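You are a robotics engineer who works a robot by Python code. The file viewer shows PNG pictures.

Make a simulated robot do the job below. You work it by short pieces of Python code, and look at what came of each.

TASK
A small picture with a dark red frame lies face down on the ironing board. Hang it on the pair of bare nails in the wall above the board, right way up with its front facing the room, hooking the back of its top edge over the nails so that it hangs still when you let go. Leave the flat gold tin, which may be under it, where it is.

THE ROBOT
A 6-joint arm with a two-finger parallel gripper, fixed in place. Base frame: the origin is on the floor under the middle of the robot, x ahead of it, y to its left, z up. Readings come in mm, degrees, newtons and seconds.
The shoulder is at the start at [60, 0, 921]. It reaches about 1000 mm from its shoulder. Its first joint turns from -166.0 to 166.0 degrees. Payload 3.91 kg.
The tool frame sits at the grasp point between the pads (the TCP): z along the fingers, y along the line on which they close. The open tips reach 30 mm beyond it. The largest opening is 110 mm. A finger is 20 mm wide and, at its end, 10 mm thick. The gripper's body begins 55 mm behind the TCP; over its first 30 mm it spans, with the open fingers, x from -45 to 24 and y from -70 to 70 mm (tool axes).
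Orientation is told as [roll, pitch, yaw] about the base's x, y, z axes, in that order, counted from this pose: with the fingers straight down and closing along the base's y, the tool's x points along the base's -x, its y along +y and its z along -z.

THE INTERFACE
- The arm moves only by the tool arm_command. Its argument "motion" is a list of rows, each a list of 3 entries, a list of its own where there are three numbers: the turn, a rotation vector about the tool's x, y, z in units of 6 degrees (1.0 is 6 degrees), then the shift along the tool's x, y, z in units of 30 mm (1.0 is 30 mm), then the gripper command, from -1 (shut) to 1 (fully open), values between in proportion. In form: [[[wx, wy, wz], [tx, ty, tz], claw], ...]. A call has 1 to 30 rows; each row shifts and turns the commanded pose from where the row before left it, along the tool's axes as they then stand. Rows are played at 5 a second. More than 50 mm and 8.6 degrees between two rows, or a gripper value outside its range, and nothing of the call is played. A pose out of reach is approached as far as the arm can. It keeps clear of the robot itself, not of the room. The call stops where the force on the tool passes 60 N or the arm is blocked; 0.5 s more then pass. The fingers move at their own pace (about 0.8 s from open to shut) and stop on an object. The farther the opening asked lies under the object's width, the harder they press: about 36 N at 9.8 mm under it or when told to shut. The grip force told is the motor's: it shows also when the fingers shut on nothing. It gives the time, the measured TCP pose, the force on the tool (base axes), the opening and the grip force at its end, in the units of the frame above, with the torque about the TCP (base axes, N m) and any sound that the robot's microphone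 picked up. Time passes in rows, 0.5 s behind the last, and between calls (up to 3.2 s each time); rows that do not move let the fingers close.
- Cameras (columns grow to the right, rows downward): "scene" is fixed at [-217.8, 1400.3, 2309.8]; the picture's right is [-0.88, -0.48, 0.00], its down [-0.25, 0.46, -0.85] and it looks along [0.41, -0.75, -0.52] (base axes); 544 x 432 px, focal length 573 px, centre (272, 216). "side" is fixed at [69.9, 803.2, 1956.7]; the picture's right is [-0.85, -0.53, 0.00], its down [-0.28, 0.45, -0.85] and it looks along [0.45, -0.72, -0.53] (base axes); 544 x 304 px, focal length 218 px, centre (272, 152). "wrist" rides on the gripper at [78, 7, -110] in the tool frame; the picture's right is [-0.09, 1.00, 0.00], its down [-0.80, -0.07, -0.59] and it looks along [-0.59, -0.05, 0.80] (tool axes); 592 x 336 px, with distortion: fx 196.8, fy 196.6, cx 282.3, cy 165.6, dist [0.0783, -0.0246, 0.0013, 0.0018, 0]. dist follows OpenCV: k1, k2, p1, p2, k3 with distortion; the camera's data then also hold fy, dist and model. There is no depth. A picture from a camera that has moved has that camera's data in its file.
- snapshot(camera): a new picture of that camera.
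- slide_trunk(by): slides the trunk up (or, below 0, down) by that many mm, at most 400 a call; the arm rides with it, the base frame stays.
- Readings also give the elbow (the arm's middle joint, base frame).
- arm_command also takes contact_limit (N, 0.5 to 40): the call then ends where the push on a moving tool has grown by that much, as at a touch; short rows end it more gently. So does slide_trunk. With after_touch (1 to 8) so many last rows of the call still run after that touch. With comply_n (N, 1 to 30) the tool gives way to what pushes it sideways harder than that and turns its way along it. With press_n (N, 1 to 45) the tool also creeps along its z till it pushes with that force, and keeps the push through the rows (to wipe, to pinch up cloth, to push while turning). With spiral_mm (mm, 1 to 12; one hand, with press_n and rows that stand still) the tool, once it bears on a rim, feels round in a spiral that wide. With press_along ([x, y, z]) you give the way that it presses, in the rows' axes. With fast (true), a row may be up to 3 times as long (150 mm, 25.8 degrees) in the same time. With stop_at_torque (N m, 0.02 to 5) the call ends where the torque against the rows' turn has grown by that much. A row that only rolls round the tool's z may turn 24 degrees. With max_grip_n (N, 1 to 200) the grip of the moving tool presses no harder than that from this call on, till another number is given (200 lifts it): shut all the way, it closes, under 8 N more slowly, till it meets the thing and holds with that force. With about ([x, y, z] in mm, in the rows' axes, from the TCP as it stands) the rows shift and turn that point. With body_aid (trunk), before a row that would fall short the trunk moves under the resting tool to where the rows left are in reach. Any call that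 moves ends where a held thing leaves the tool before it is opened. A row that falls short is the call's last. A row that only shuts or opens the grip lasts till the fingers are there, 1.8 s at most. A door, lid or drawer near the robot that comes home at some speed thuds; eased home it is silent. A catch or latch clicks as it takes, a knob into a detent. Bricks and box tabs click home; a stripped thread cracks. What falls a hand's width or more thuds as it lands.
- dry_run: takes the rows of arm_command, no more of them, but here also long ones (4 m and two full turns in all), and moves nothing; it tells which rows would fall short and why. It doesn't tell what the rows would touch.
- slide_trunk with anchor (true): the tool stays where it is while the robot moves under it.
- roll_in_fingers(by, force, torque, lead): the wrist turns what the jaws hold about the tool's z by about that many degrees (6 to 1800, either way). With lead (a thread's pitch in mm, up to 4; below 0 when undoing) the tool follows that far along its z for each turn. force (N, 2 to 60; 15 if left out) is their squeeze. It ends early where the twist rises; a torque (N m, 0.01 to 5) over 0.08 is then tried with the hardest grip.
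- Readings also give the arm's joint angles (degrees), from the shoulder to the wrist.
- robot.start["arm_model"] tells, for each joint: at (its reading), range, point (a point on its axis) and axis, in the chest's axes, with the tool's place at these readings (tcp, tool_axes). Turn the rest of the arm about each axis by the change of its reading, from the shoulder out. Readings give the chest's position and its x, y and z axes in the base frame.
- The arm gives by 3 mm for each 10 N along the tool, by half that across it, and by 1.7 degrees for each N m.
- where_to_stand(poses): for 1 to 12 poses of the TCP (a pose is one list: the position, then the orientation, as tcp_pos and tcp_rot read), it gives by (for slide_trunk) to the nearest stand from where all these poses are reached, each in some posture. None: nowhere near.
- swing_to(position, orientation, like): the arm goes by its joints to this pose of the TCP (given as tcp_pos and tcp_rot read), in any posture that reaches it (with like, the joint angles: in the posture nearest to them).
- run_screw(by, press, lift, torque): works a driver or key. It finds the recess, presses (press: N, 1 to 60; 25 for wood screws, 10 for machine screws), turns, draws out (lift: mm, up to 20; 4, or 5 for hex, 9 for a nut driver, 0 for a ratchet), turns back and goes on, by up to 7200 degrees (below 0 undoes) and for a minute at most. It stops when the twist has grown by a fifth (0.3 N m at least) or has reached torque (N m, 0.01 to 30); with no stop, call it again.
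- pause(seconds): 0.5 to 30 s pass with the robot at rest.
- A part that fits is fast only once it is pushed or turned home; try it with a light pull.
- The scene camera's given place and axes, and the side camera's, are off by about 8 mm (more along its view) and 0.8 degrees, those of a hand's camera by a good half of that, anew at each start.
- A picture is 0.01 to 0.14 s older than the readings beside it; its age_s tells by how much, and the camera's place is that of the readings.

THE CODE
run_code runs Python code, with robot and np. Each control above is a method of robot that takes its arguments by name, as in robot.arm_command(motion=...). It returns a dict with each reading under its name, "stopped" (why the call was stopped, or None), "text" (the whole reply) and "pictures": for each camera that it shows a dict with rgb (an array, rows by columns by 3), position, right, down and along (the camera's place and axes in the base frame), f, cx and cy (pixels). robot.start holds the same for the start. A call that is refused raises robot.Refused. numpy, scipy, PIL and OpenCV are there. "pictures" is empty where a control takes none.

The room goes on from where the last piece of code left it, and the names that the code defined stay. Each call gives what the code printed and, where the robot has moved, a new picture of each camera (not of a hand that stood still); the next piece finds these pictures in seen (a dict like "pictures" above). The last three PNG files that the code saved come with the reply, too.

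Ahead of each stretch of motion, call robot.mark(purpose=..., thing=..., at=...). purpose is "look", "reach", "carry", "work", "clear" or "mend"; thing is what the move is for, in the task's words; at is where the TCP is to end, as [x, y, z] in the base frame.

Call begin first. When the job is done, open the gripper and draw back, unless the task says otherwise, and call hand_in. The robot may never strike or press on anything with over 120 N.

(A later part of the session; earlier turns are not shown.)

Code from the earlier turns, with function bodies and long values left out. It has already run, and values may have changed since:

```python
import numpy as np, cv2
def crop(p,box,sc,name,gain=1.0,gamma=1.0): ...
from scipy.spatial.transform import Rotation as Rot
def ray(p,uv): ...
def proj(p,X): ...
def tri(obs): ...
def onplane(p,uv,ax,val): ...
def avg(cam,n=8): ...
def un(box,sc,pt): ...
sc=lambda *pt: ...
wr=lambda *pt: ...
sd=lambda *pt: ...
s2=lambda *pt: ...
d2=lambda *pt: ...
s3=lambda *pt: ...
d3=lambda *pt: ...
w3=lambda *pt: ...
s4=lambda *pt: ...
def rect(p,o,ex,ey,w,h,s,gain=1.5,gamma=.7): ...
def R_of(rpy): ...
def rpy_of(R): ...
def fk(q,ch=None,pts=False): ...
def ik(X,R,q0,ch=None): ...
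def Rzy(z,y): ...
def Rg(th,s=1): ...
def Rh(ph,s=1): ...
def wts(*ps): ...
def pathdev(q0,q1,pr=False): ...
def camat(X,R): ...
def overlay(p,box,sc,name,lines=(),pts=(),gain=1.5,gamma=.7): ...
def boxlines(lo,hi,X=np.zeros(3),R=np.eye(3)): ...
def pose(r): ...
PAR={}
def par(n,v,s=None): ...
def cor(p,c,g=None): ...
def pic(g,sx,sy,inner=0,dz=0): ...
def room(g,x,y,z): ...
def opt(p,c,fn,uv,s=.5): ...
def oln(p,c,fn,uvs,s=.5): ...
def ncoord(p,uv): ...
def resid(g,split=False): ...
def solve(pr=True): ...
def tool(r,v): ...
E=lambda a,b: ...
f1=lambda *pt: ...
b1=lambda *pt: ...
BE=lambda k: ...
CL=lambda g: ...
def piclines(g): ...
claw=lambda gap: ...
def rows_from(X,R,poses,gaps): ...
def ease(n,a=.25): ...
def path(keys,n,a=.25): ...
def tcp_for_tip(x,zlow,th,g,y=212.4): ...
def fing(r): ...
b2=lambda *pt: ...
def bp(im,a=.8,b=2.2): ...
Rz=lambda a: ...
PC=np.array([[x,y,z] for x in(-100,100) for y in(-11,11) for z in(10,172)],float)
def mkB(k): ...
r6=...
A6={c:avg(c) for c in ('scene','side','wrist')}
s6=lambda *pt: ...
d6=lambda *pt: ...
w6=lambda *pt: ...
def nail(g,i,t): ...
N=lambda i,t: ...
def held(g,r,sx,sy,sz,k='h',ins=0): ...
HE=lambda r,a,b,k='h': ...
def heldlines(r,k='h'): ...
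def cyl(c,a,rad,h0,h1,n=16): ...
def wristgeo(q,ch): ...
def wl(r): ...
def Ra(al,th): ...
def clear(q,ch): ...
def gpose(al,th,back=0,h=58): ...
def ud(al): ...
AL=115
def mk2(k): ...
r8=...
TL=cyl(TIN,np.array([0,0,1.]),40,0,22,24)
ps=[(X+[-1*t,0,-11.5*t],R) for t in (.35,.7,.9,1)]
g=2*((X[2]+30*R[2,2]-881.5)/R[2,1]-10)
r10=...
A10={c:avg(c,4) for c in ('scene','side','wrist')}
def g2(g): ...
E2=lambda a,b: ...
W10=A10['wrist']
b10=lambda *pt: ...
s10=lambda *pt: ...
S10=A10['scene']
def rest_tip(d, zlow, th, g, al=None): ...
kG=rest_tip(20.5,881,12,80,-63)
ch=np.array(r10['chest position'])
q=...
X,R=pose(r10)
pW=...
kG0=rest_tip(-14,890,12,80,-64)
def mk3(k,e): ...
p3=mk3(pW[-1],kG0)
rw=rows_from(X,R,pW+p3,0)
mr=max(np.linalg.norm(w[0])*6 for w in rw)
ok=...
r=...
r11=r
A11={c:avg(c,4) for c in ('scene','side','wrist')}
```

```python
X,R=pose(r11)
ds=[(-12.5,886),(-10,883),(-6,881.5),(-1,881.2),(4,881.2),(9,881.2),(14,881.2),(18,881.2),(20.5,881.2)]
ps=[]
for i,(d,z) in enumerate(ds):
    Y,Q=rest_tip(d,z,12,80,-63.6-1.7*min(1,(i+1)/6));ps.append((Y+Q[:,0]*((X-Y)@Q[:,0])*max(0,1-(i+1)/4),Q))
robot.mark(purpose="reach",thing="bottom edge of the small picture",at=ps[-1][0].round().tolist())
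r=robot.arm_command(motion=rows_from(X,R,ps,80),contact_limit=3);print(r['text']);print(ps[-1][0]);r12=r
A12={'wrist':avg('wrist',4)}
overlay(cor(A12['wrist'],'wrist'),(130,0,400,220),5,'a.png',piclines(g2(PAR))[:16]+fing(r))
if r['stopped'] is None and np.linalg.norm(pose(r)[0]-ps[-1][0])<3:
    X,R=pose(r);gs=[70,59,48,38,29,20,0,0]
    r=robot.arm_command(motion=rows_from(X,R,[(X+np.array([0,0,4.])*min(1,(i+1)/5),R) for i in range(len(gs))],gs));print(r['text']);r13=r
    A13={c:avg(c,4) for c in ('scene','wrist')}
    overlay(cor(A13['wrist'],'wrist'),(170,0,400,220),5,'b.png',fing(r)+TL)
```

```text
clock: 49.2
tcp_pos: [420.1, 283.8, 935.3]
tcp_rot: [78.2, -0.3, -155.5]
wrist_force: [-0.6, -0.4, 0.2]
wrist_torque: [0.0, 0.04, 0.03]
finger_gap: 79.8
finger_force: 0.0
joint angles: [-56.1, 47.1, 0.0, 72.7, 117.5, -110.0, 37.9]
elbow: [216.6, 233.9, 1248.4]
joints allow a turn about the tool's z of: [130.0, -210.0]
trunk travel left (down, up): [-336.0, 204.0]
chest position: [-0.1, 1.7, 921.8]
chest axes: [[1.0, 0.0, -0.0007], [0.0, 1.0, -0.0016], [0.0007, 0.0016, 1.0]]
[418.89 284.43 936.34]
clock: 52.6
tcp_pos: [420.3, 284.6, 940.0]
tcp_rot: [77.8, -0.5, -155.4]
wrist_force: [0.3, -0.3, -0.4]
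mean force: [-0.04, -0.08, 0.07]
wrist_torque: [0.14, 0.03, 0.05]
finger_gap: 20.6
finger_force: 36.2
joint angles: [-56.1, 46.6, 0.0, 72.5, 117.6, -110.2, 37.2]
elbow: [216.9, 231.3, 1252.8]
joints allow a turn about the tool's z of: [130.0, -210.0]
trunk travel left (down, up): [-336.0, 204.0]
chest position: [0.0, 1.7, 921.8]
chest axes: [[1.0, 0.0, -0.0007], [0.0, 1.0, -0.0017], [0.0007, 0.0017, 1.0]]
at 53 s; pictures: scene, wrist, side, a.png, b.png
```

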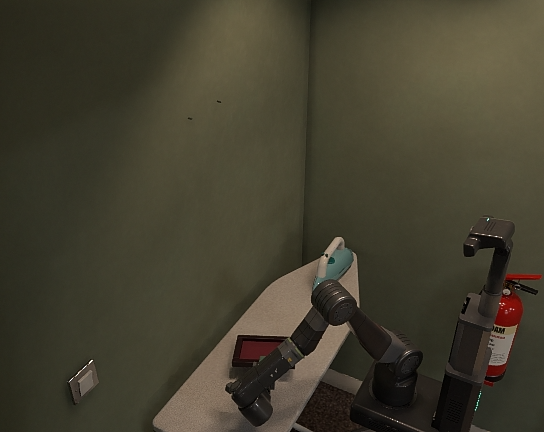

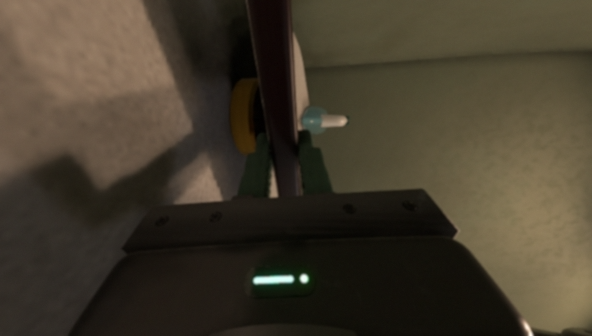

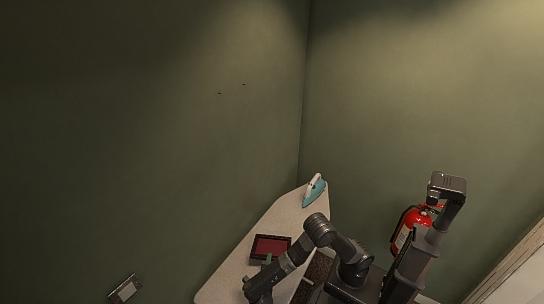

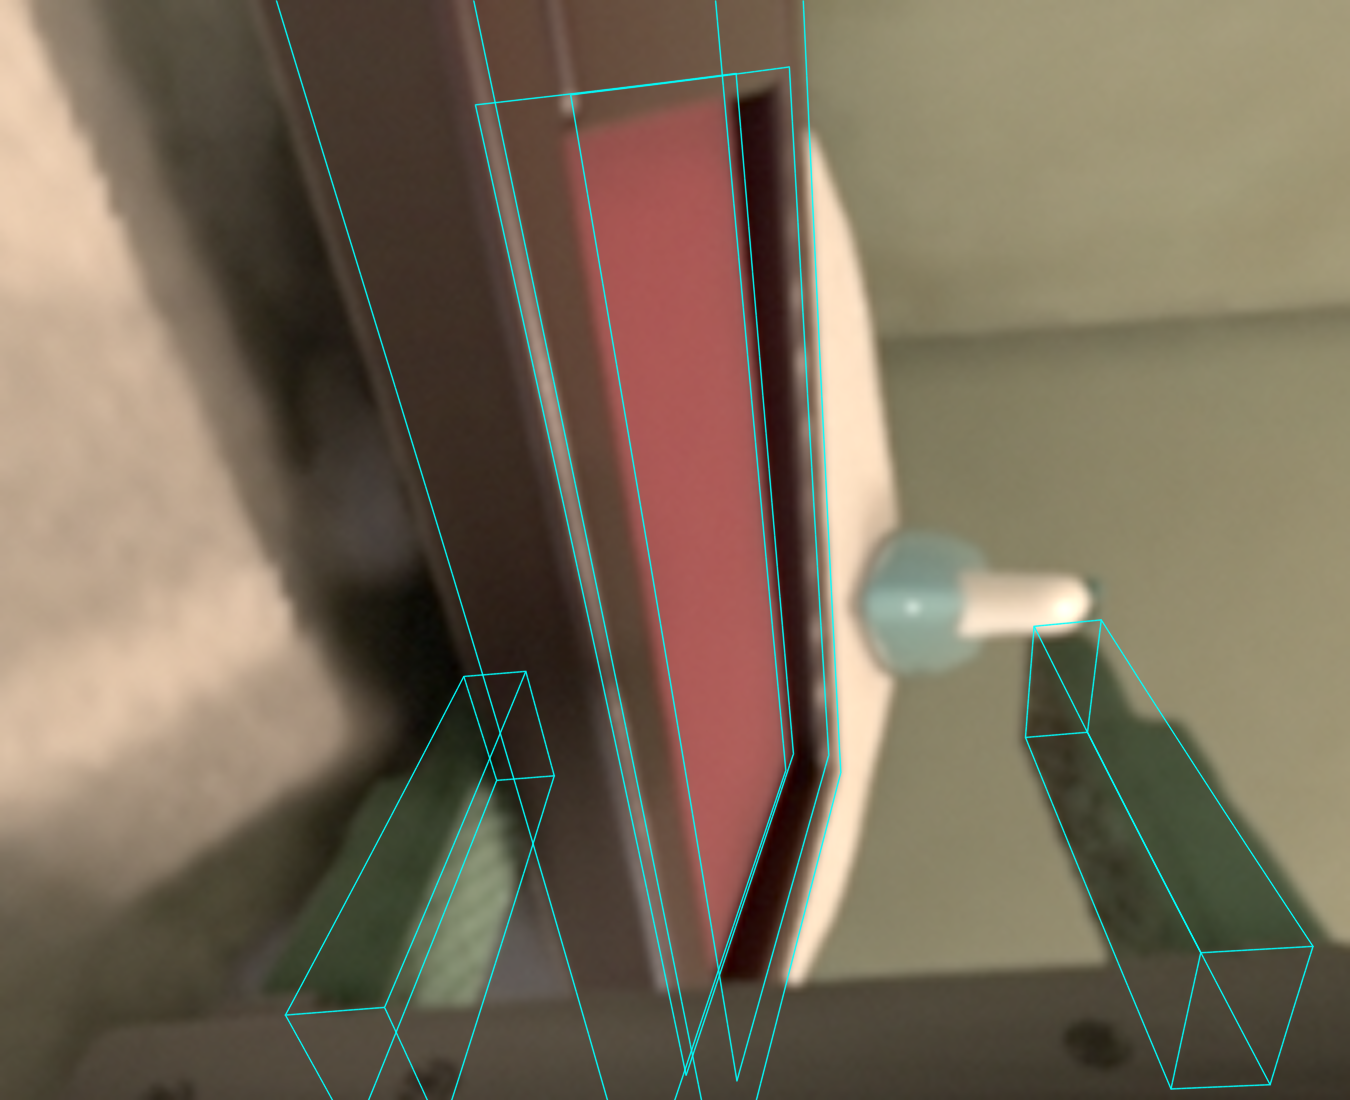

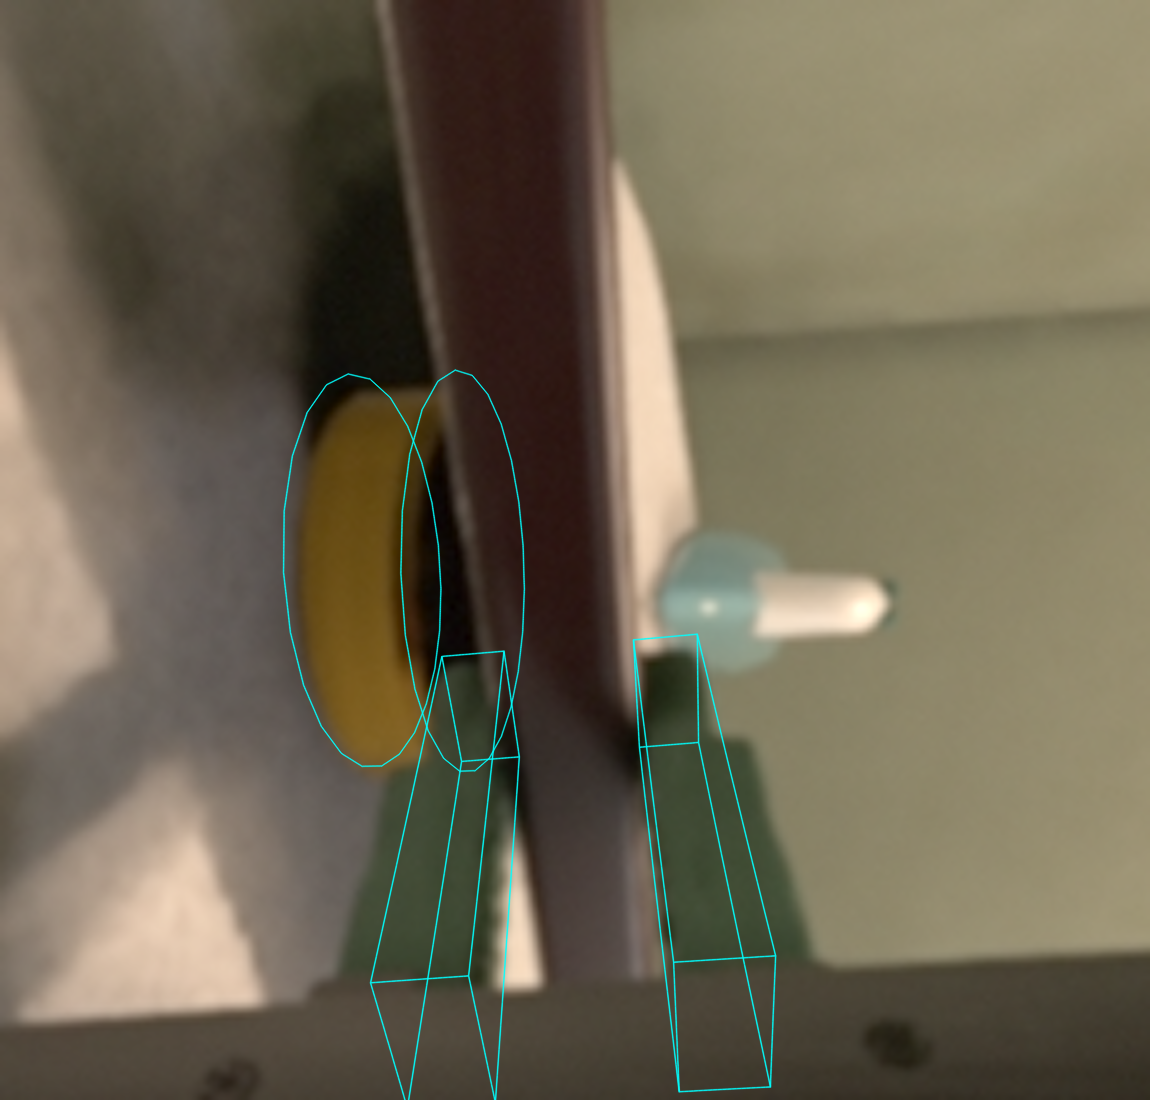

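```python
X,R=pose(r13)
kH0=(np.array([594,151.4,1580.]),Rh(15))
ps=path([(X,R),((418,280,1010),Ra(-61,7)),((435,245,1210),Ra(-50,-35)@Rz(-25)),((495,190,1440),Ra(-25,-66)@Rz(-110)),kH0],30,.2)
q=np.array(r13['joint angles']);ch=np.array(r13['chest position']);mx=0;j5=0
for i,(Y,Q) in enumerate(ps):
    qn,e=ik(Y,Q,q,ch);C=Y+PC@Q.T;mx=max(mx,C[:,0].max());j5=min(j5,qn[5])
    if i%2==1: print(i,Y.round(),qn.round(),'dq',np.abs(qn-q).max().round(),'clr',np.round(clear(qn,ch)),'pic',C[:,0].max().round(),C[:,2].min().round(),'side g',Q[2,0].round(2))
    q=qn
rw=rows_from(X,R,ps,0);mr=max(np.linalg.norm(w[0])*6 for w in rw);mt=max(np.linalg.norm(w[1])*30 for w in rw);print(mx,j5,mr,mt)
d=robot.dry_run(motion=rw)['text'];print(d)
assert mx<655 and j5>-114 and mr<8.55 and mt<50 and d.startswith('every')
robot.mark(purpose="carry",thing="small picture with a dark red frame",at=[626,151,1570])
r=robot.arm_command(motion=rw);print(r['text']);r14=r
A14={c:avg(c) for c in ('scene','side','wrist')}
NL=[(nail(PAR,i,0),nail(PAR,i,1)) for i in (1,2)]
overlay(cor(A14['scene'],'scene'),(165,70,275,200),10,'a.png',NL)
overlay(cor(A14['side'],'side'),(200,60,290,160),12,'b.png',NL)
overlay(cor(A14['wrist'],'wrist'),(230,0,370,170),8,'c.png',pts=[p for l in NL for p in l])
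```

```text
1 [419. 283. 962.] [ -57.   45.    0.   73.  115. -111.   35.] dq 2.0 clr [ 59. 263. 418.] pic 584.0 919.0 side g -0.0
3 [ 418.  279. 1017.] [ -58.   40.    0.   74.  108. -113.   29.] dq 4.0 clr [ 99. 283. 408.] pic 590.0 987.0 side g -0.0
5 [ 420.  271. 1079.] [ -60.   36.    0.   75.   96. -116.   18.] dq 7.0 clr [129. 306. 392.] pic 598.0 1064.0 side g -0.05
7 [ 426.  260. 1137.] [ -60.   33.    0.   78.   81. -118.    4.] dq 8.0 clr [141. 323. 365.] pic 604.0 1113.0 side g -0.17
9 [ 432.  249. 1191.] [ -59.   30.    0.   82.   66. -118.  -11.] dq 8.0 clr [147. 309. 329.] pic 609.0 1157.0 side g -0.3
11 [ 440.  238. 1241.] [ -57.   26.    0.   85.   53. -114.  -26.] dq 8.0 clr [163. 290. 291.] pic 613.0 1200.0 side g -0.41
13 [ 448.  228. 1288.] [ -54.   22.    0.   87.   42. -108.  -40.] dq 7.0 clr [190. 271. 255.] pic 618.0 1243.0 side g -0.48
15 [ 459.  217. 1333.] [ -50.   19.    0.   87.   34. -101.  -54.] dq 7.0 clr [222. 253. 225.] pic 624.0 1288.0 side g -0.51
17 [ 472.  207. 1375.] [-46.  17.   0.  85.  29. -94. -67.] dq 6.0 clr [258. 234. 198.] pic 628.0 1335.0 side g -0.49
19 [ 486.  196. 1418.] [-42.  15.   0.  81.  24. -87. -79.] dq 6.0 clr [297. 213. 175.] pic 629.0 1383.0 side g -0.43
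21 [ 504.  185. 1460.] [-38.  15.   0.  76.  20. -80. -91.] dq 6.0 clr [336. 188. 154.] pic 629.0 1434.0 side g -0.34
23 [ 530.  173. 1502.] [ -33.   17.    0.   68.   16.  -74. -101.] dq 5.0 clr [376. 154. 134.] pic 632.0 1486.0 side g -0.23
25 [ 560.  162. 1541.] [ -29.   21.    0.   59.   12.  -67. -110.] dq 5.0 clr [416. 118. 114.] pic 639.0 1537.0 side g -0.12
27 [ 585.  154. 1570.] [ -26.   24.    0.   51.    8.  -62. -115.] dq 4.0 clr [445.  91.  98.] pic 646.0 1573.0 side g -0.03
29 [ 594.  151. 1580.] [ -25.   25.    0.   48.    7.  -59. -117.] dq 1.0 clr [456.  82.  92.] pic 649.0 1587.0 side g 0.0
649.1420598468133 -118.34829628841288 8.306494314277472 31.701329809252993
would fall short: row 6, 7, 8, 9, 10, 11 (row 6: joint 5 at its end (1 is at the shoulder); short by 22.0 mm and 4.0 degrees; another posture of the arm reaches the last pose; with body_aid the robot looks for a place from which the rows are in reach)
Traceback (most recent call last):
  File "code28", line 12, in <module>
    assert mx<655 and j5>-114 and mr<8.55 and mt<50 and d.startswith('every')
           ^^^^^^^^^^^^^^^^^^^^^^^^^^^^^^^^^^^^^^^^^^^^^^^^^^^^^^^^^^^^^^^^^^
AssertionError
at 53 s; pictures: scene, wrist, side
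```

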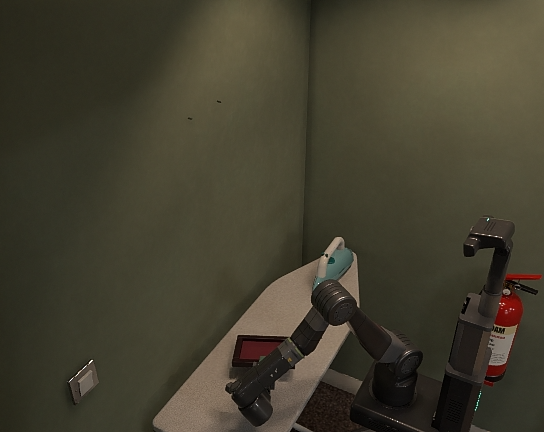

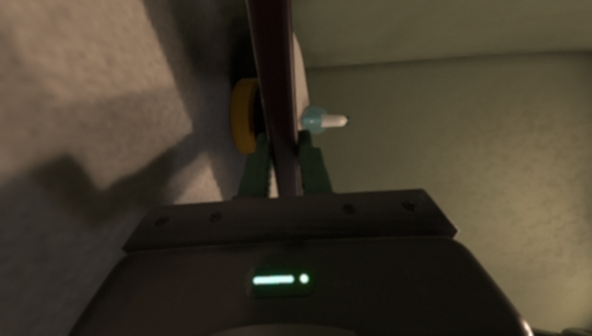

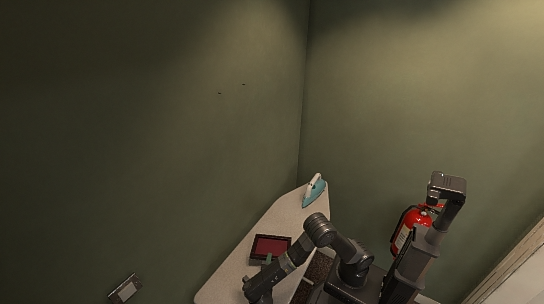

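```python
X,R=pose(r13)
ps=path([(X,R),((410,262,1020),Ra(-62,7)),((410,190,1260),Ra(-50,-37)@Rz(-24)),((485,165,1465),Ra(-25,-66)@Rz(-110)),kH0],30,.2)
q=np.array(r13['joint angles']);ch=np.array(r13['chest position']);mx=0;j5=0
for i,(Y,Q) in enumerate(ps):
    qn,e=ik(Y,Q,q,ch);C=Y+PC@Q.T;mx=max(mx,C[:,0].max());j5=min(j5,qn[5])
    if i<3 or i%4==1: print(i,Y.round(1),qn.round(),'clr',np.round(clear(qn,ch)),'pic',C[:,0].max().round(),C[:,2].min().round(),'side g',Q[2,0].round(2))
    q=qn
rw=rows_from(X,R,ps,0);mr=max(np.linalg.norm(w[0])*6 for w in rw);mt=max(np.linalg.norm(w[1])*30 for w in rw);print(mx,j5,mr,mt)
d=robot.dry_run(motion=rw)['text'];print(d)
assert mx<655 and j5>-114 and mr<8.58 and mt<50 and d.startswith('every')
robot.mark(purpose="carry",thing="small picture with a dark red frame",at=[626,151,1570])
r=robot.arm_command(motion=rw);print(r['text']);r14=r
A14={c:avg(c) for c in ('scene','side','wrist')}
NL=[(nail(PAR,i,0),nail(PAR,i,1)) for i in (1,2)]
overlay(cor(A14['scene'],'scene'),(165,70,275,200),10,'a.png',NL)
overlay(cor(A14['side'],'side'),(200,60,290,160),12,'b.png',NL)
overlay(cor(A14['wrist'],'wrist'),(230,0,370,170),8,'c.png',pts=[p for l in NL for p in l])
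```

```text
0 [419.5 283.1 945.4] [ -56.   46.    0.   73.  117. -110.   37.] clr [ 46. 256. 419.] pic 582.0 898.0 side g -0.01
1 [416.8 278.7 961. ] [ -56.   44.    0.   74.  116. -111.   35.] clr [ 59. 263. 414.] pic 581.0 917.0 side g -0.01
2 [412.9 271.8 985.6] [ -57.   41.    0.   75.  114. -112.   33.] clr [ 79. 273. 406.] pic 579.0 946.0 side g -0.0
5 [ 410.   240.3 1089.2] [ -58.   32.    0.   79.   98. -116.   20.] clr [145. 308. 366.] pic 584.0 1075.0 side g -0.04
9 [ 410.   196.4 1229.3] [ -58.   21.    0.   87.   65. -116.  -11.] clr [187. 328. 280.] pic 586.0 1199.0 side g -0.26
13 [ 418.9  180.2 1328.6] [ -53.   13.    0.   92.   41. -104.  -40.] clr [229. 299. 207.] pic 589.0 1286.0 side g -0.46
17 [ 451.7  171.3 1407. ] [-44.  10.   0.  87.  28. -89. -66.] clr [290. 254. 162.] pic 609.0 1367.0 side g -0.48
21 [ 494.5  163.2 1480.2] [-37.  12.   0.  76.  20. -77. -90.] clr [356. 198. 134.] pic 620.0 1453.0 side g -0.34
25 [ 556.9  155.1 1548.6] [ -28.   20.    0.   59.   12.  -66. -109.] clr [423. 122. 107.] pic 636.0 1543.0 side g -0.12
29 [ 594.   151.4 1580. ] [ -25.   25.    0.   48.    7.  -59. -117.] clr [456.  82.  92.] pic 649.0 1587.0 side g 0.0
649.1420598468134 -118.09006452768921 8.493026482685416 39.61772003363768
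would fall short: row 6, 7, 8, 9, 10, 11, 12 (row 6: joint 5 at its end (1 is at the shoulder); short by 30.0 mm and 4.0 degrees; another posture of the arm reaches the last pose; with body_aid the robot looks for a place from which the rows are in reach)
Traceback (most recent call last):
  File "code29", line 11, in <module>
    assert mx<655 and j5>-114 and mr<8.58 and mt<50 and d.startswith('every')
           ^^^^^^^^^^^^^^^^^^^^^^^^^^^^^^^^^^^^^^^^^^^^^^^^^^^^^^^^^^^^^^^^^^
AssertionError
at 53 s; pictures: scene, wrist, side
```

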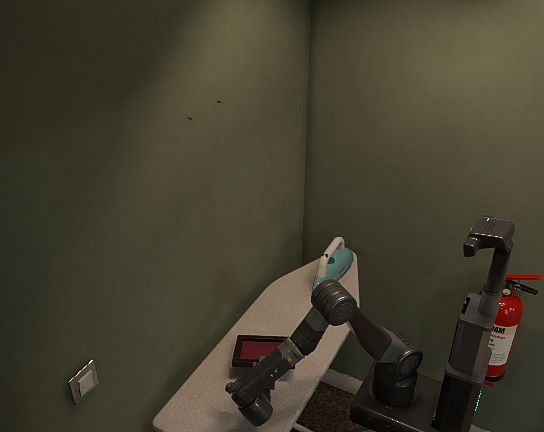

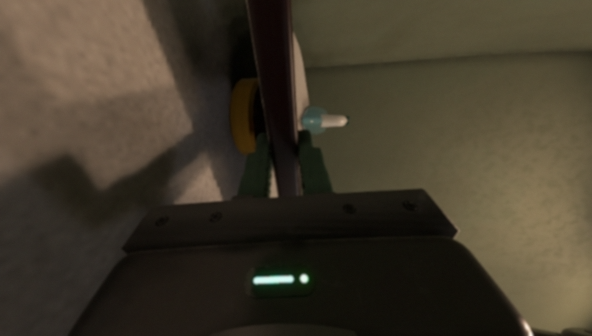

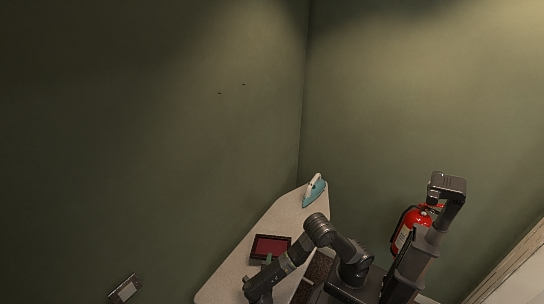

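```python
X,R=pose(r13)
qa,_=ik(X,R,r13['joint angles'],ch);qb,_=ik(*kH0,[-25,25,0,48,7,-59,-117],ch)
ts=ease(30,.15);ps=[]
for t in ts:
    q=qa+(qb-qa)*t;b=4*t*(1-t)
    q+=b*np.array([-9,-22,0,26,-16,-11,-6]);ps.append(fk(q,ch))
ps=[(Y,Rot.from_matrix(Q).as_matrix()) for Y,Q in ps];mx=0
for i,(Y,Q) in enumerate(ps):
    C=Y+PC@Q.T;mx=max(mx,C[:,0].max())
    if i<4 or i%3==2: print(i,Y.round(1),'z',Q[:,2],'pic',C[:,0].max().round(),C[:,2].min().round(),'side g',Q[2,0].round(2))
rw=rows_from(X,R,ps,0);mr=max(np.linalg.norm(w[0])*6 for w in rw);mt=max(np.linalg.norm(w[1])*30 for w in rw);print(mx,mr,mt)
d=robot.dry_run(motion=rw)['text'];print(d)
```

```text
0 [421.7 281.9 946.3] z [ 0.42 -0.89 -0.2 ] pic 585.0 900.0 side g -0.02
1 [425.6 274.2 964.3] z [ 0.45 -0.88 -0.16] pic 593.0 921.0 side g -0.04
2 [431.2 263.1 991.2] z [ 0.5  -0.86 -0.11] pic 604.0 954.0 side g -0.08
3 [ 437.4  250.4 1023.3] z [ 0.55 -0.83 -0.04] pic 616.0 993.0 side g -0.13
5 [ 448.   227.2 1088.1] z [ 0.63 -0.77  0.11] pic 634.0 1054.0 side g -0.25
8 [ 457.7  201.6 1177.8] z [ 0.67 -0.67  0.33] pic 647.0 1130.0 side g -0.42
11 [ 462.   185.8 1259.6] z [ 0.64 -0.56  0.53] pic 649.0 1204.0 side g -0.54
14 [ 464.8  178.  1334.8] z [ 0.56 -0.45  0.69] pic 644.0 1278.0 side g -0.59
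17 [ 471.2  176.1 1403.7] z [ 0.46 -0.35  0.82] pic 635.0 1355.0 side g -0.55
20 [ 487.   176.8 1465.9] z [ 0.36 -0.24  0.9 ] pic 627.0 1431.0 side g -0.43
23 [ 517.5  175.  1520.3] z [ 0.29 -0.13  0.95] pic 626.0 1501.0 side g -0.27
26 [ 564.7  163.4 1563.5] z [ 0.26 -0.04  0.97] pic 637.0 1562.0 side g -0.09
29 [ 594.   151.4 1580. ] z [ 0.26 -0.    0.97] pic 649.0 1587.0 side g 0.0
649.6036647172743 7.805152642219278 35.64735223946917
every row is in reach
at 53 s; pictures: scene, wrist, side
```

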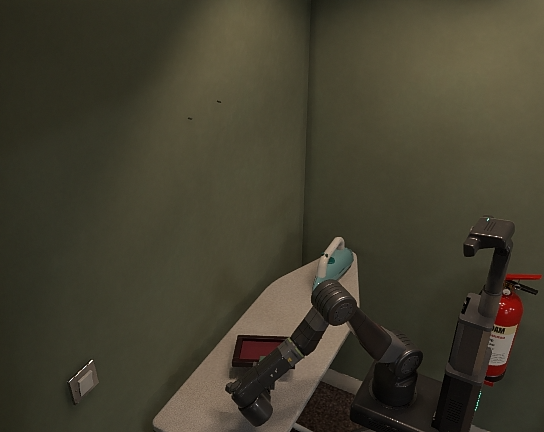

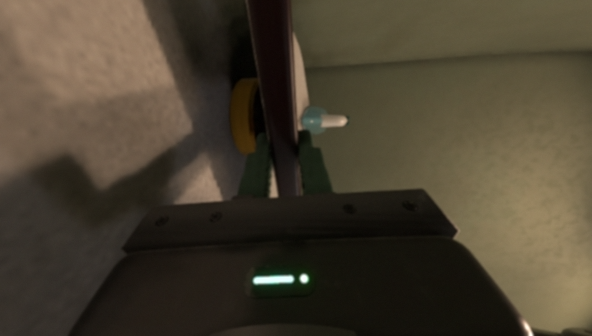

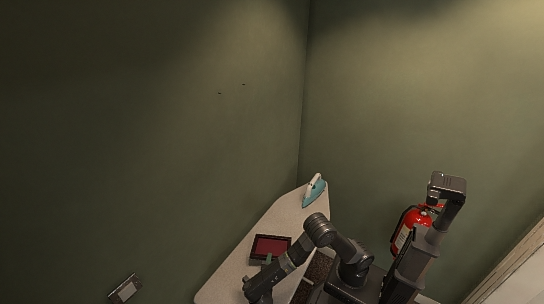

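```python
ps=[]
for t in ts:
    b=4*t*(1-t);q=qa+(qb-qa)*t+b*np.array([-10,-23,0,26,-16,-12,8]);Y,Q=fk(q,ch);ps.append((Y,Rot.from_matrix(Q).as_matrix()))
mx=max((Y+PC@Q.T)[:,0].max() for Y,Q in ps)
rw=rows_from(X,R,ps,0);mr=max(np.linalg.norm(w[0])*6 for w in rw);print(mx,mr,min(Q[2,0] for Y,Q in ps))
d=robot.dry_run(motion=rw)['text'];print(d)
assert mx<655 and mr<8.58 and d.startswith('every')
robot.mark(purpose="carry",thing="small picture with a dark red frame",at=[626,151,1570])
r=robot.arm_command(motion=rw);print(r['text']);r14=r
A14={c:avg(c) for c in ('scene','side','wrist')}
NL=[(nail(PAR,i,0),nail(PAR,i,1)) for i in (1,2)]
overlay(cor(A14['scene'],'scene'),(165,70,275,200),10,'a.png',NL)
overlay(cor(A14['side'],'side'),(200,60,290,160),12,'b.png',NL)
overlay(cor(A14['wrist'],'wrist'),(230,0,370,170),8,'c.png',pts=[p for l in NL for p in l])
```

```text
649.1420598468133 9.54295222739406 -0.4733685531019243
every row is in reach
Traceback (most recent call last):
  File "code31", line 8, in <module>
    assert mx<655 and mr<8.58 and d.startswith('every')
           ^^^^^^^^^^^^^^^^^^^^^^^^^^^^^^^^^^^^^^^^^^^^
AssertionError
at 53 s; pictures: scene, wrist, side
```

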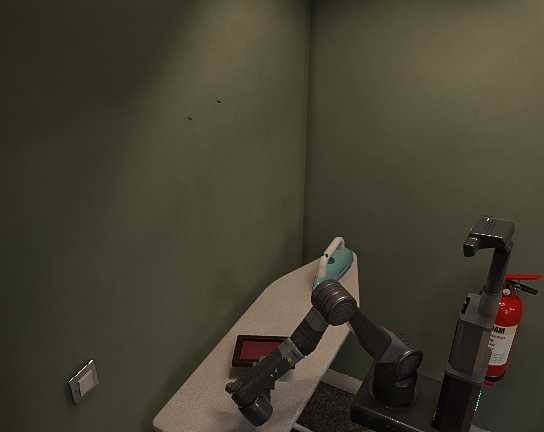

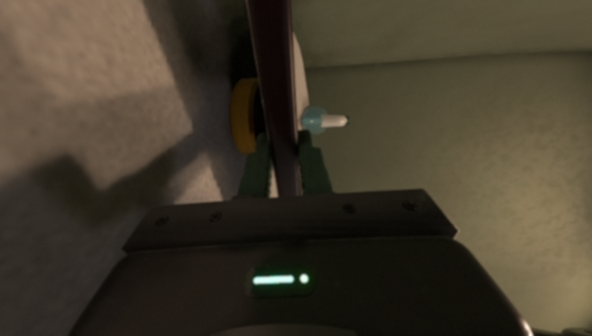

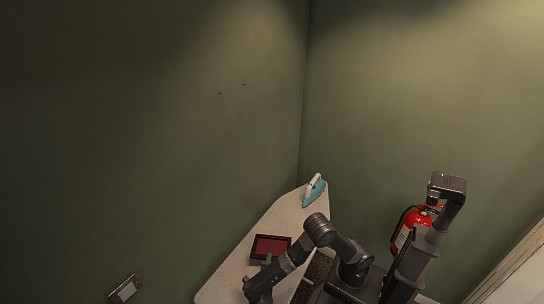

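```python
ks=[]
for t in np.linspace(0,1,15):
    b=4*t*(1-t);q=qa+(qb-qa)*t+b*np.array([-10,-23,0,26,-16,-12,8]);Y,Q=fk(q,ch);ks.append((Y,Rot.from_matrix(Q).as_matrix()))
ps=path(ks,30,.18)
mx=max((Y+PC@Q.T)[:,0].max() for Y,Q in ps)
rw=rows_from(X,R,ps,0);mr=max(np.linalg.norm(w[0])*6 for w in rw);mt=max(np.linalg.norm(w[1])*30 for w in rw);print(mx,mr,mt,ps[0][0])
d=robot.dry_run(motion=rw)['text'];print(d)
assert mx<655 and mr<8.58 and mt<49.9 and d.startswith('every')
robot.mark(purpose="carry",thing="small picture with a dark red frame",at=[626,151,1570])
r=robot.arm_command(motion=rw);print(r['text']);r14=r
A14={c:avg(c) for c in ('scene','side','wrist')}
NL=[(nail(PAR,i,0),nail(PAR,i,1)) for i in (1,2)]
overlay(cor(A14['scene'],'scene'),(165,70,275,200),10,'a.png',NL)
overlay(cor(A14['side'],'side'),(200,60,290,160),12,'b.png',NL)
overlay(cor(A14['wrist'],'wrist'),(230,0,370,170),8,'c.png',pts=[p for l in NL for p in l])
```

```text
649.142059846813 7.263817075890984 42.454941225467145 [421.35 282.35 945.58]
every row is in reach
clock: 59.8
tcp_pos: [589.4, 153.2, 1580.9]
tcp_rot: [-165.4, 0.2, 89.9]
wrist_force: [0.2, -0.5, -1.7]
wrist_torque: [-0.02, 0.04, 0.02]
finger_gap: 20.6
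finger_force: 35.9
joint angles: [-25.1, 24.6, 0.0, 48.3, 6.8, -59.8, -117.9]
elbow: [181.0, 57.2, 1332.7]
joints allow a turn about the tool's z of: [290.0, -50.0]
trunk travel left (down, up): [-336.0, 204.0]
chest position: [1.2, 0.9, 921.8]
chest axes: [[1.0, 0.0, -0.0009], [0.0, 1.0, -0.0006], [0.0009, 0.0006, 1.0]]
at 60 s; pictures: scene, wrist, side, a.png, b.png, c.png
```

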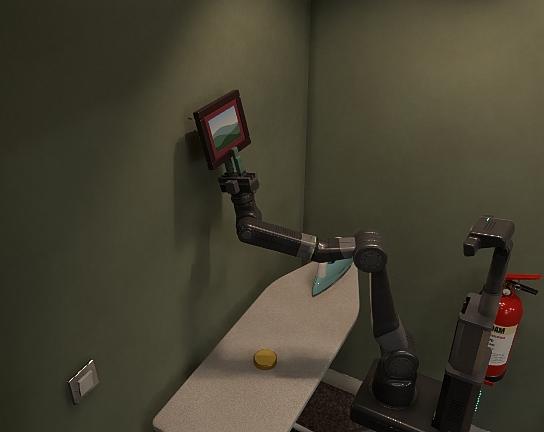

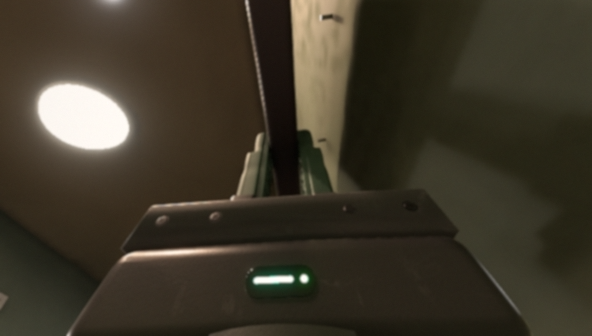

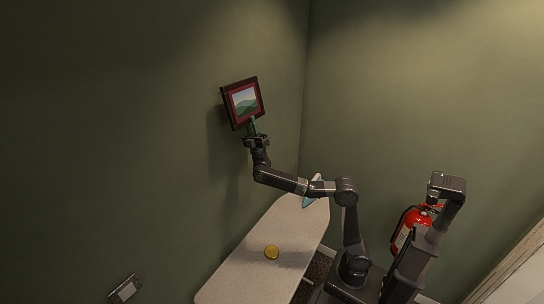

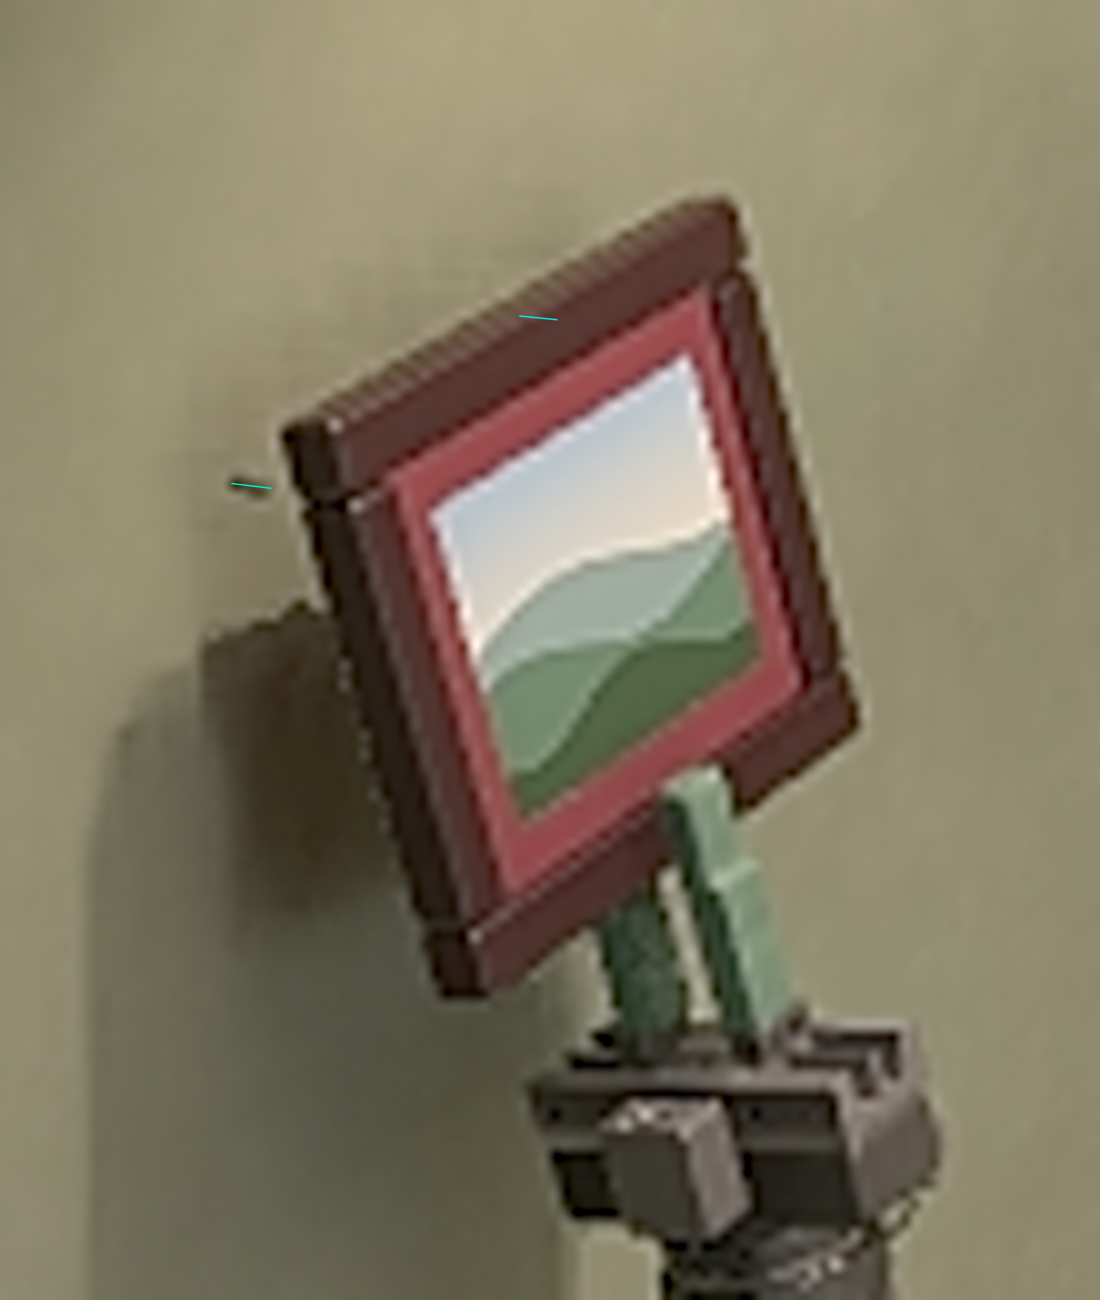

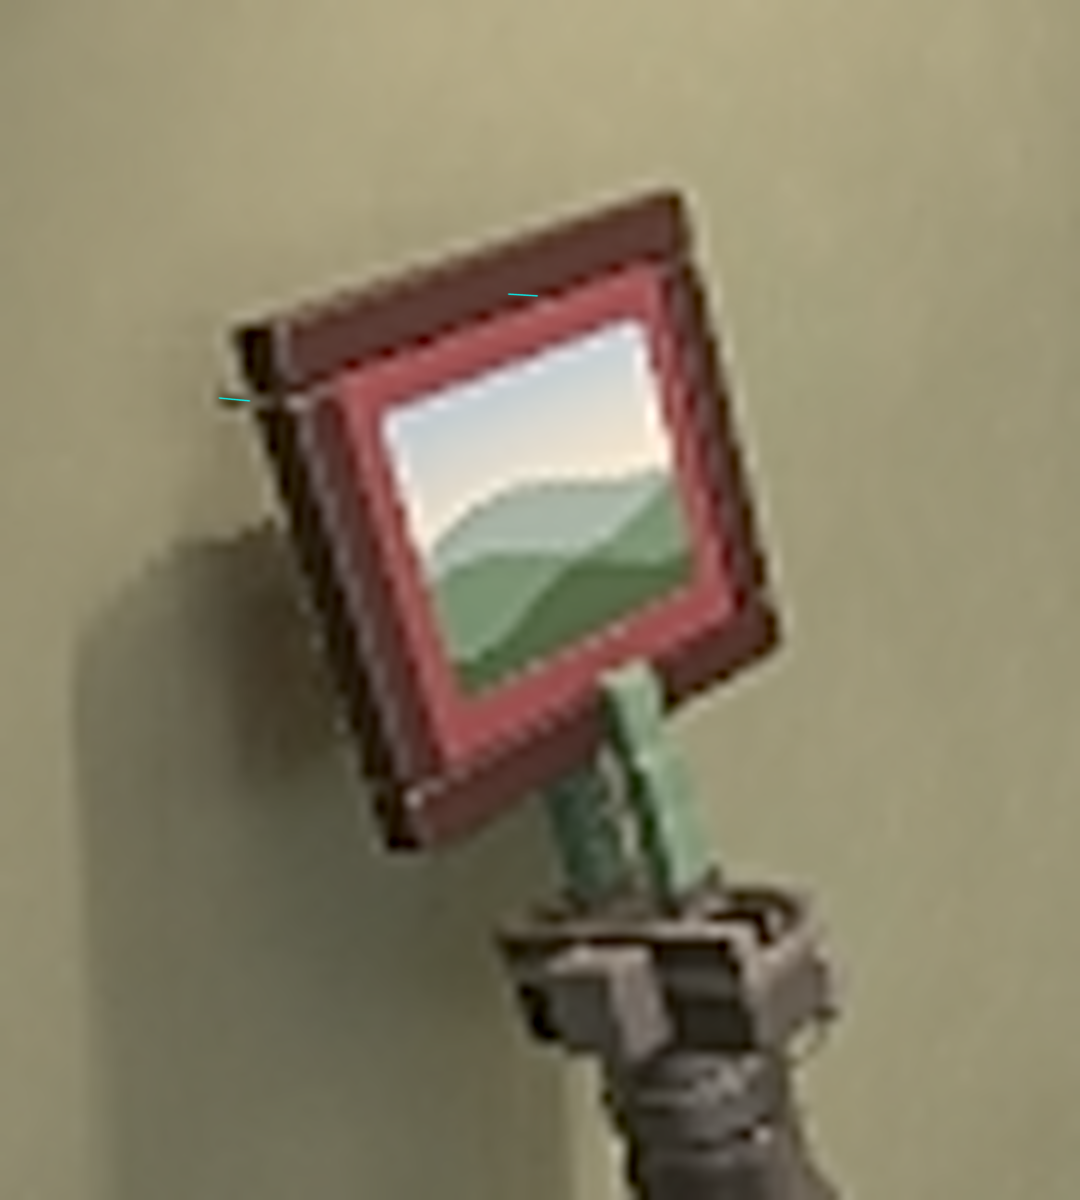

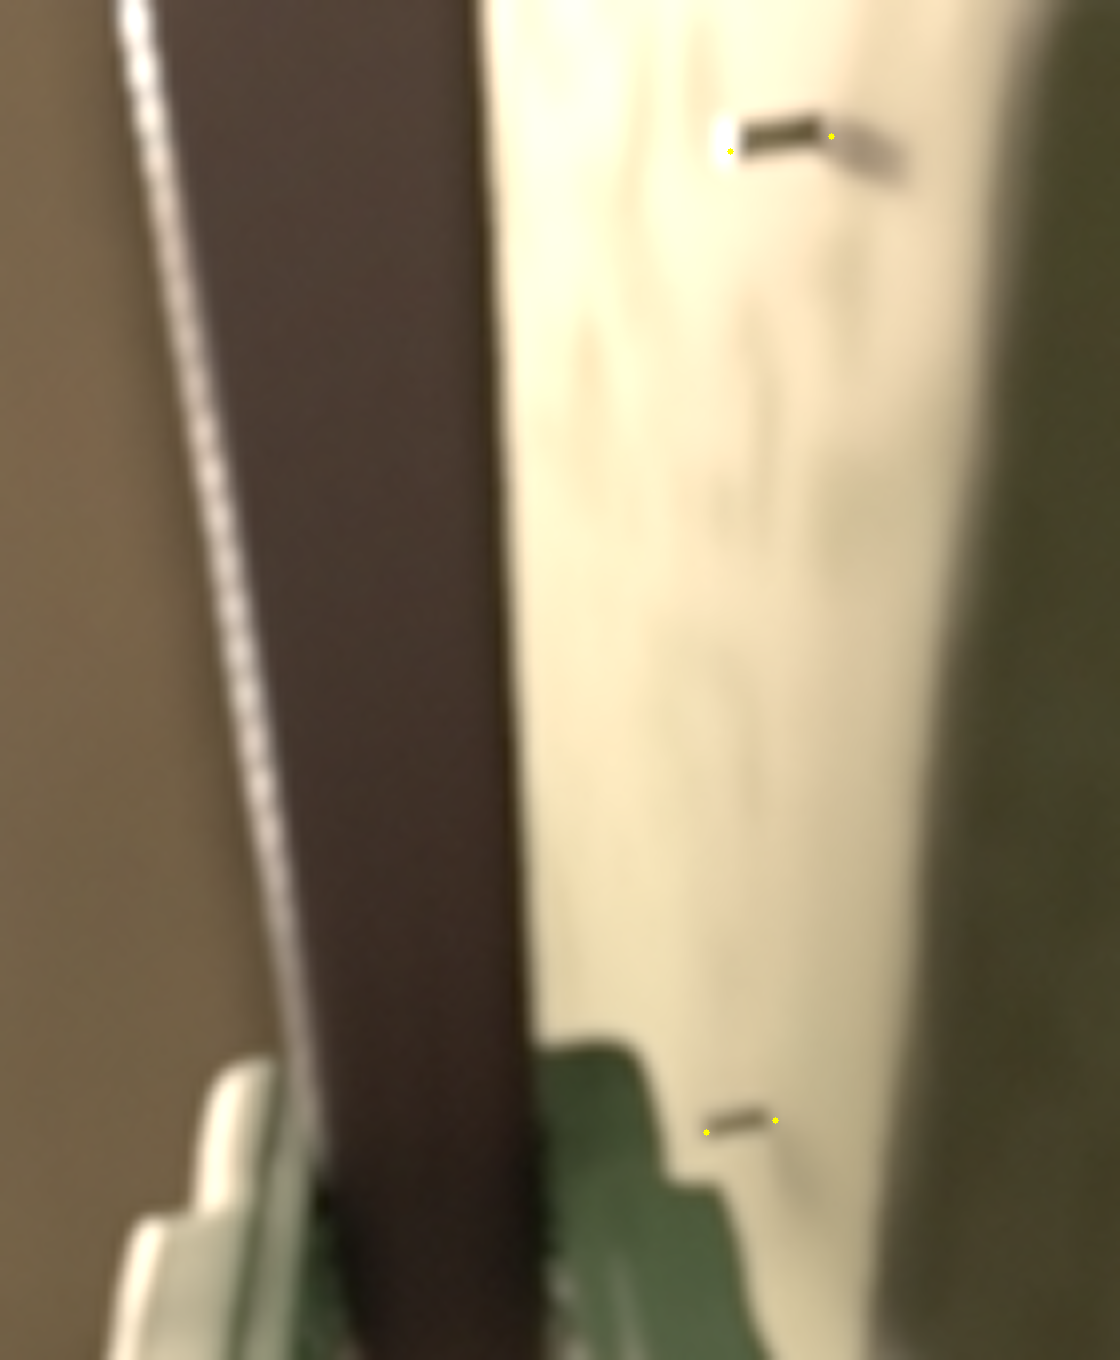

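```python
W14=A14['wrist'];s14=lambda *pt:un((165,70),10,pt);d14=lambda *pt:un((200,60),12,pt);w14=lambda *pt:un((230,0),8,pt)
for n,v,s in [('kx',-1.5,2),('kz',88,3),('ka',0,3),('kb',0,1),('aw',66,None),('ah',46,None),('ad',-6,2)]: par(n,v,s)
opt(W14,'wrist',N(1,0),w14(823,131),.6);opt(W14,'wrist',N(1,1),w14(722,143),.6);opt(W14,'wrist',N(2,0),w14(768,1117),.6);opt(W14,'wrist',N(2,1),w14(701,1129),.6)
for p,c,f,pts in [(A14['scene'],'scene',s14,[[(320,404),(670,206)],[(305,530),(420,920)],[(755,290),(848,665)],[(515,982),(840,742)]]),(A14['side'],'side',d14,[[(270,315),(650,191)],[(257,425),(375,800)],[(700,275),(775,600)],[(450,838),(760,664)]])]:
    for (a,b),q in zip([((-1,1,1),(1,1,1)),((-1,1,-1),(-1,1,1)),((1,-1,-1),(1,-1,1)),((-1,-1,-1),(1,-1,-1))],pts): oln(p,c,HE(r14,a,b,'k'),[f(*u) for u in q],.5)
opt(A14['scene'],'scene',tool(r14,(0,-16,30)),s14(692,775),.6);opt(A14['side'],'side',tool(r14,(0,-16,30)),d14(625,668),.6)
def art(r,k,sx,sz): return lambda g:held(g,r,sx*g['aw']/(g['W']/2),g['ad']/(g['TT']/2),sz*g['ah']/(g['H']/2),k)
for p,c,f,rr,k,pts in [(A14['scene'],'scene',s14,r14,'k',[(430,512),(688,353),(765,658),(524,823)]),(A14['side'],'side',d14,r14,'k',[(381,417),(638,318),(697,584),(469,702)]),(A6['scene'],'scene',s6,r6,'h',[(487,512),(686,385),(748,628),(558,767)]),(A6['side'],'side',d6,r6,'h',[(458,447),(662,364),(714,576),(527,683)])]:
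    for (sx,sz),u in zip([(-1,1),(1,1),(1,-1),(-1,-1)],pts): opt(p,c,art(rr,k,sx,sz),f(*u),.5)
solve()
g=PAR
print('top back corners',held(g,r14,1,1,1,'k'),held(g,r14,-1,1,1,'k'))
print('inner back corners',held(g,r14,1,1,1,'k',g['B']),held(g,r14,-1,1,1,'k',g['B']))
print('nails',[nail(g,i,t) for i in (1,2) for t in (0,1)])
NL=[(nail(PAR,i,0),nail(PAR,i,1)) for i in (1,2)]
X,R=pose(r14);BL=boxlines((-24,-54,-103),(24,54,-55),X,R)
overlay(cor(A14['scene'],'scene'),(165,70,275,230),9,'a.png',NL+heldlines(r14,'k')+BL)
crop(A14['wrist'],(310,2,350,32),24,'b.png',1.0,1.0)
```

```text
scenet0 -1.50±3.96; scener0 -0.44±0.14; scenet1 1.02±4.37; scener1 0.32±0.13; scenet2 -5.13±3.32; scener2 0.21±0.08; sidet0 -2.97±3.18; sider0 -0.13±0.18; sidet1 1.74±3.37; sider1 -0.14±0.19; sidet2 0.67±2.61; sider2 0.02±0.11; wristt0 -1.02±0.31; wristr0 -0.27±0.13; wristt1 -0.65±0.50; wristr1 -0.29±0.05; wristt2 -3.76±0.56; wristr2 0.37±0.07; px 451.72±0.68; py 211.88±0.53; pz 915.25±0.44; pyaw 0.12±0.15; H 161.57±0.54; W 199.57±0.60; T 18.43±0.26; B 19.24±0.37; D 10.89±0.38; bz 878.57±1.09; bx0 259.72±2.12; bx1 637.96±1.68; ryaw -0.02±0.16; wx 679.64±0.77; cy -551.68±7.21; ix 451.06±2.81; iy -163.37±2.53; iz 889.22±5.18; ny1 79.39±0.52; ny2 223.10±0.80; nz 1709.49±1.25; ndz -0.14±0.44; nL 13.13±0.88; nup 1.18±1.47; hx -0.93±1.29; hz 88.12±1.03; ha 0.44±0.33; hb -0.28±0.57; TT 20.14±0.83; qx 451.95±0.62; qy 212.62±0.80; qyaw 114.60±0.30; qdz 0.50±0.39; kx 0.13±1.13; kz 87.98±1.04; ka 0.32±0.32; kb -0.04±0.51; aw 64.70±0.68; ah 45.92±0.44; ad -6.19±0.66
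rms 0.5778922227135375
top back corners [ 641.48   52.93 1741.46] [ 642.1   252.5  1741.83]
inner back corners [ 636.68   72.22 1722.88] [ 637.18  233.31 1723.18]
nails [array([ 679.6 ,   79.39, 1709.56]), array([ 666.47,   79.39, 1710.73]), array([ 679.65,  223.1 , 1709.42]), array([ 666.52,  223.1 , 1710.59])]
at 60 s; pictures: a.png, b.png
```

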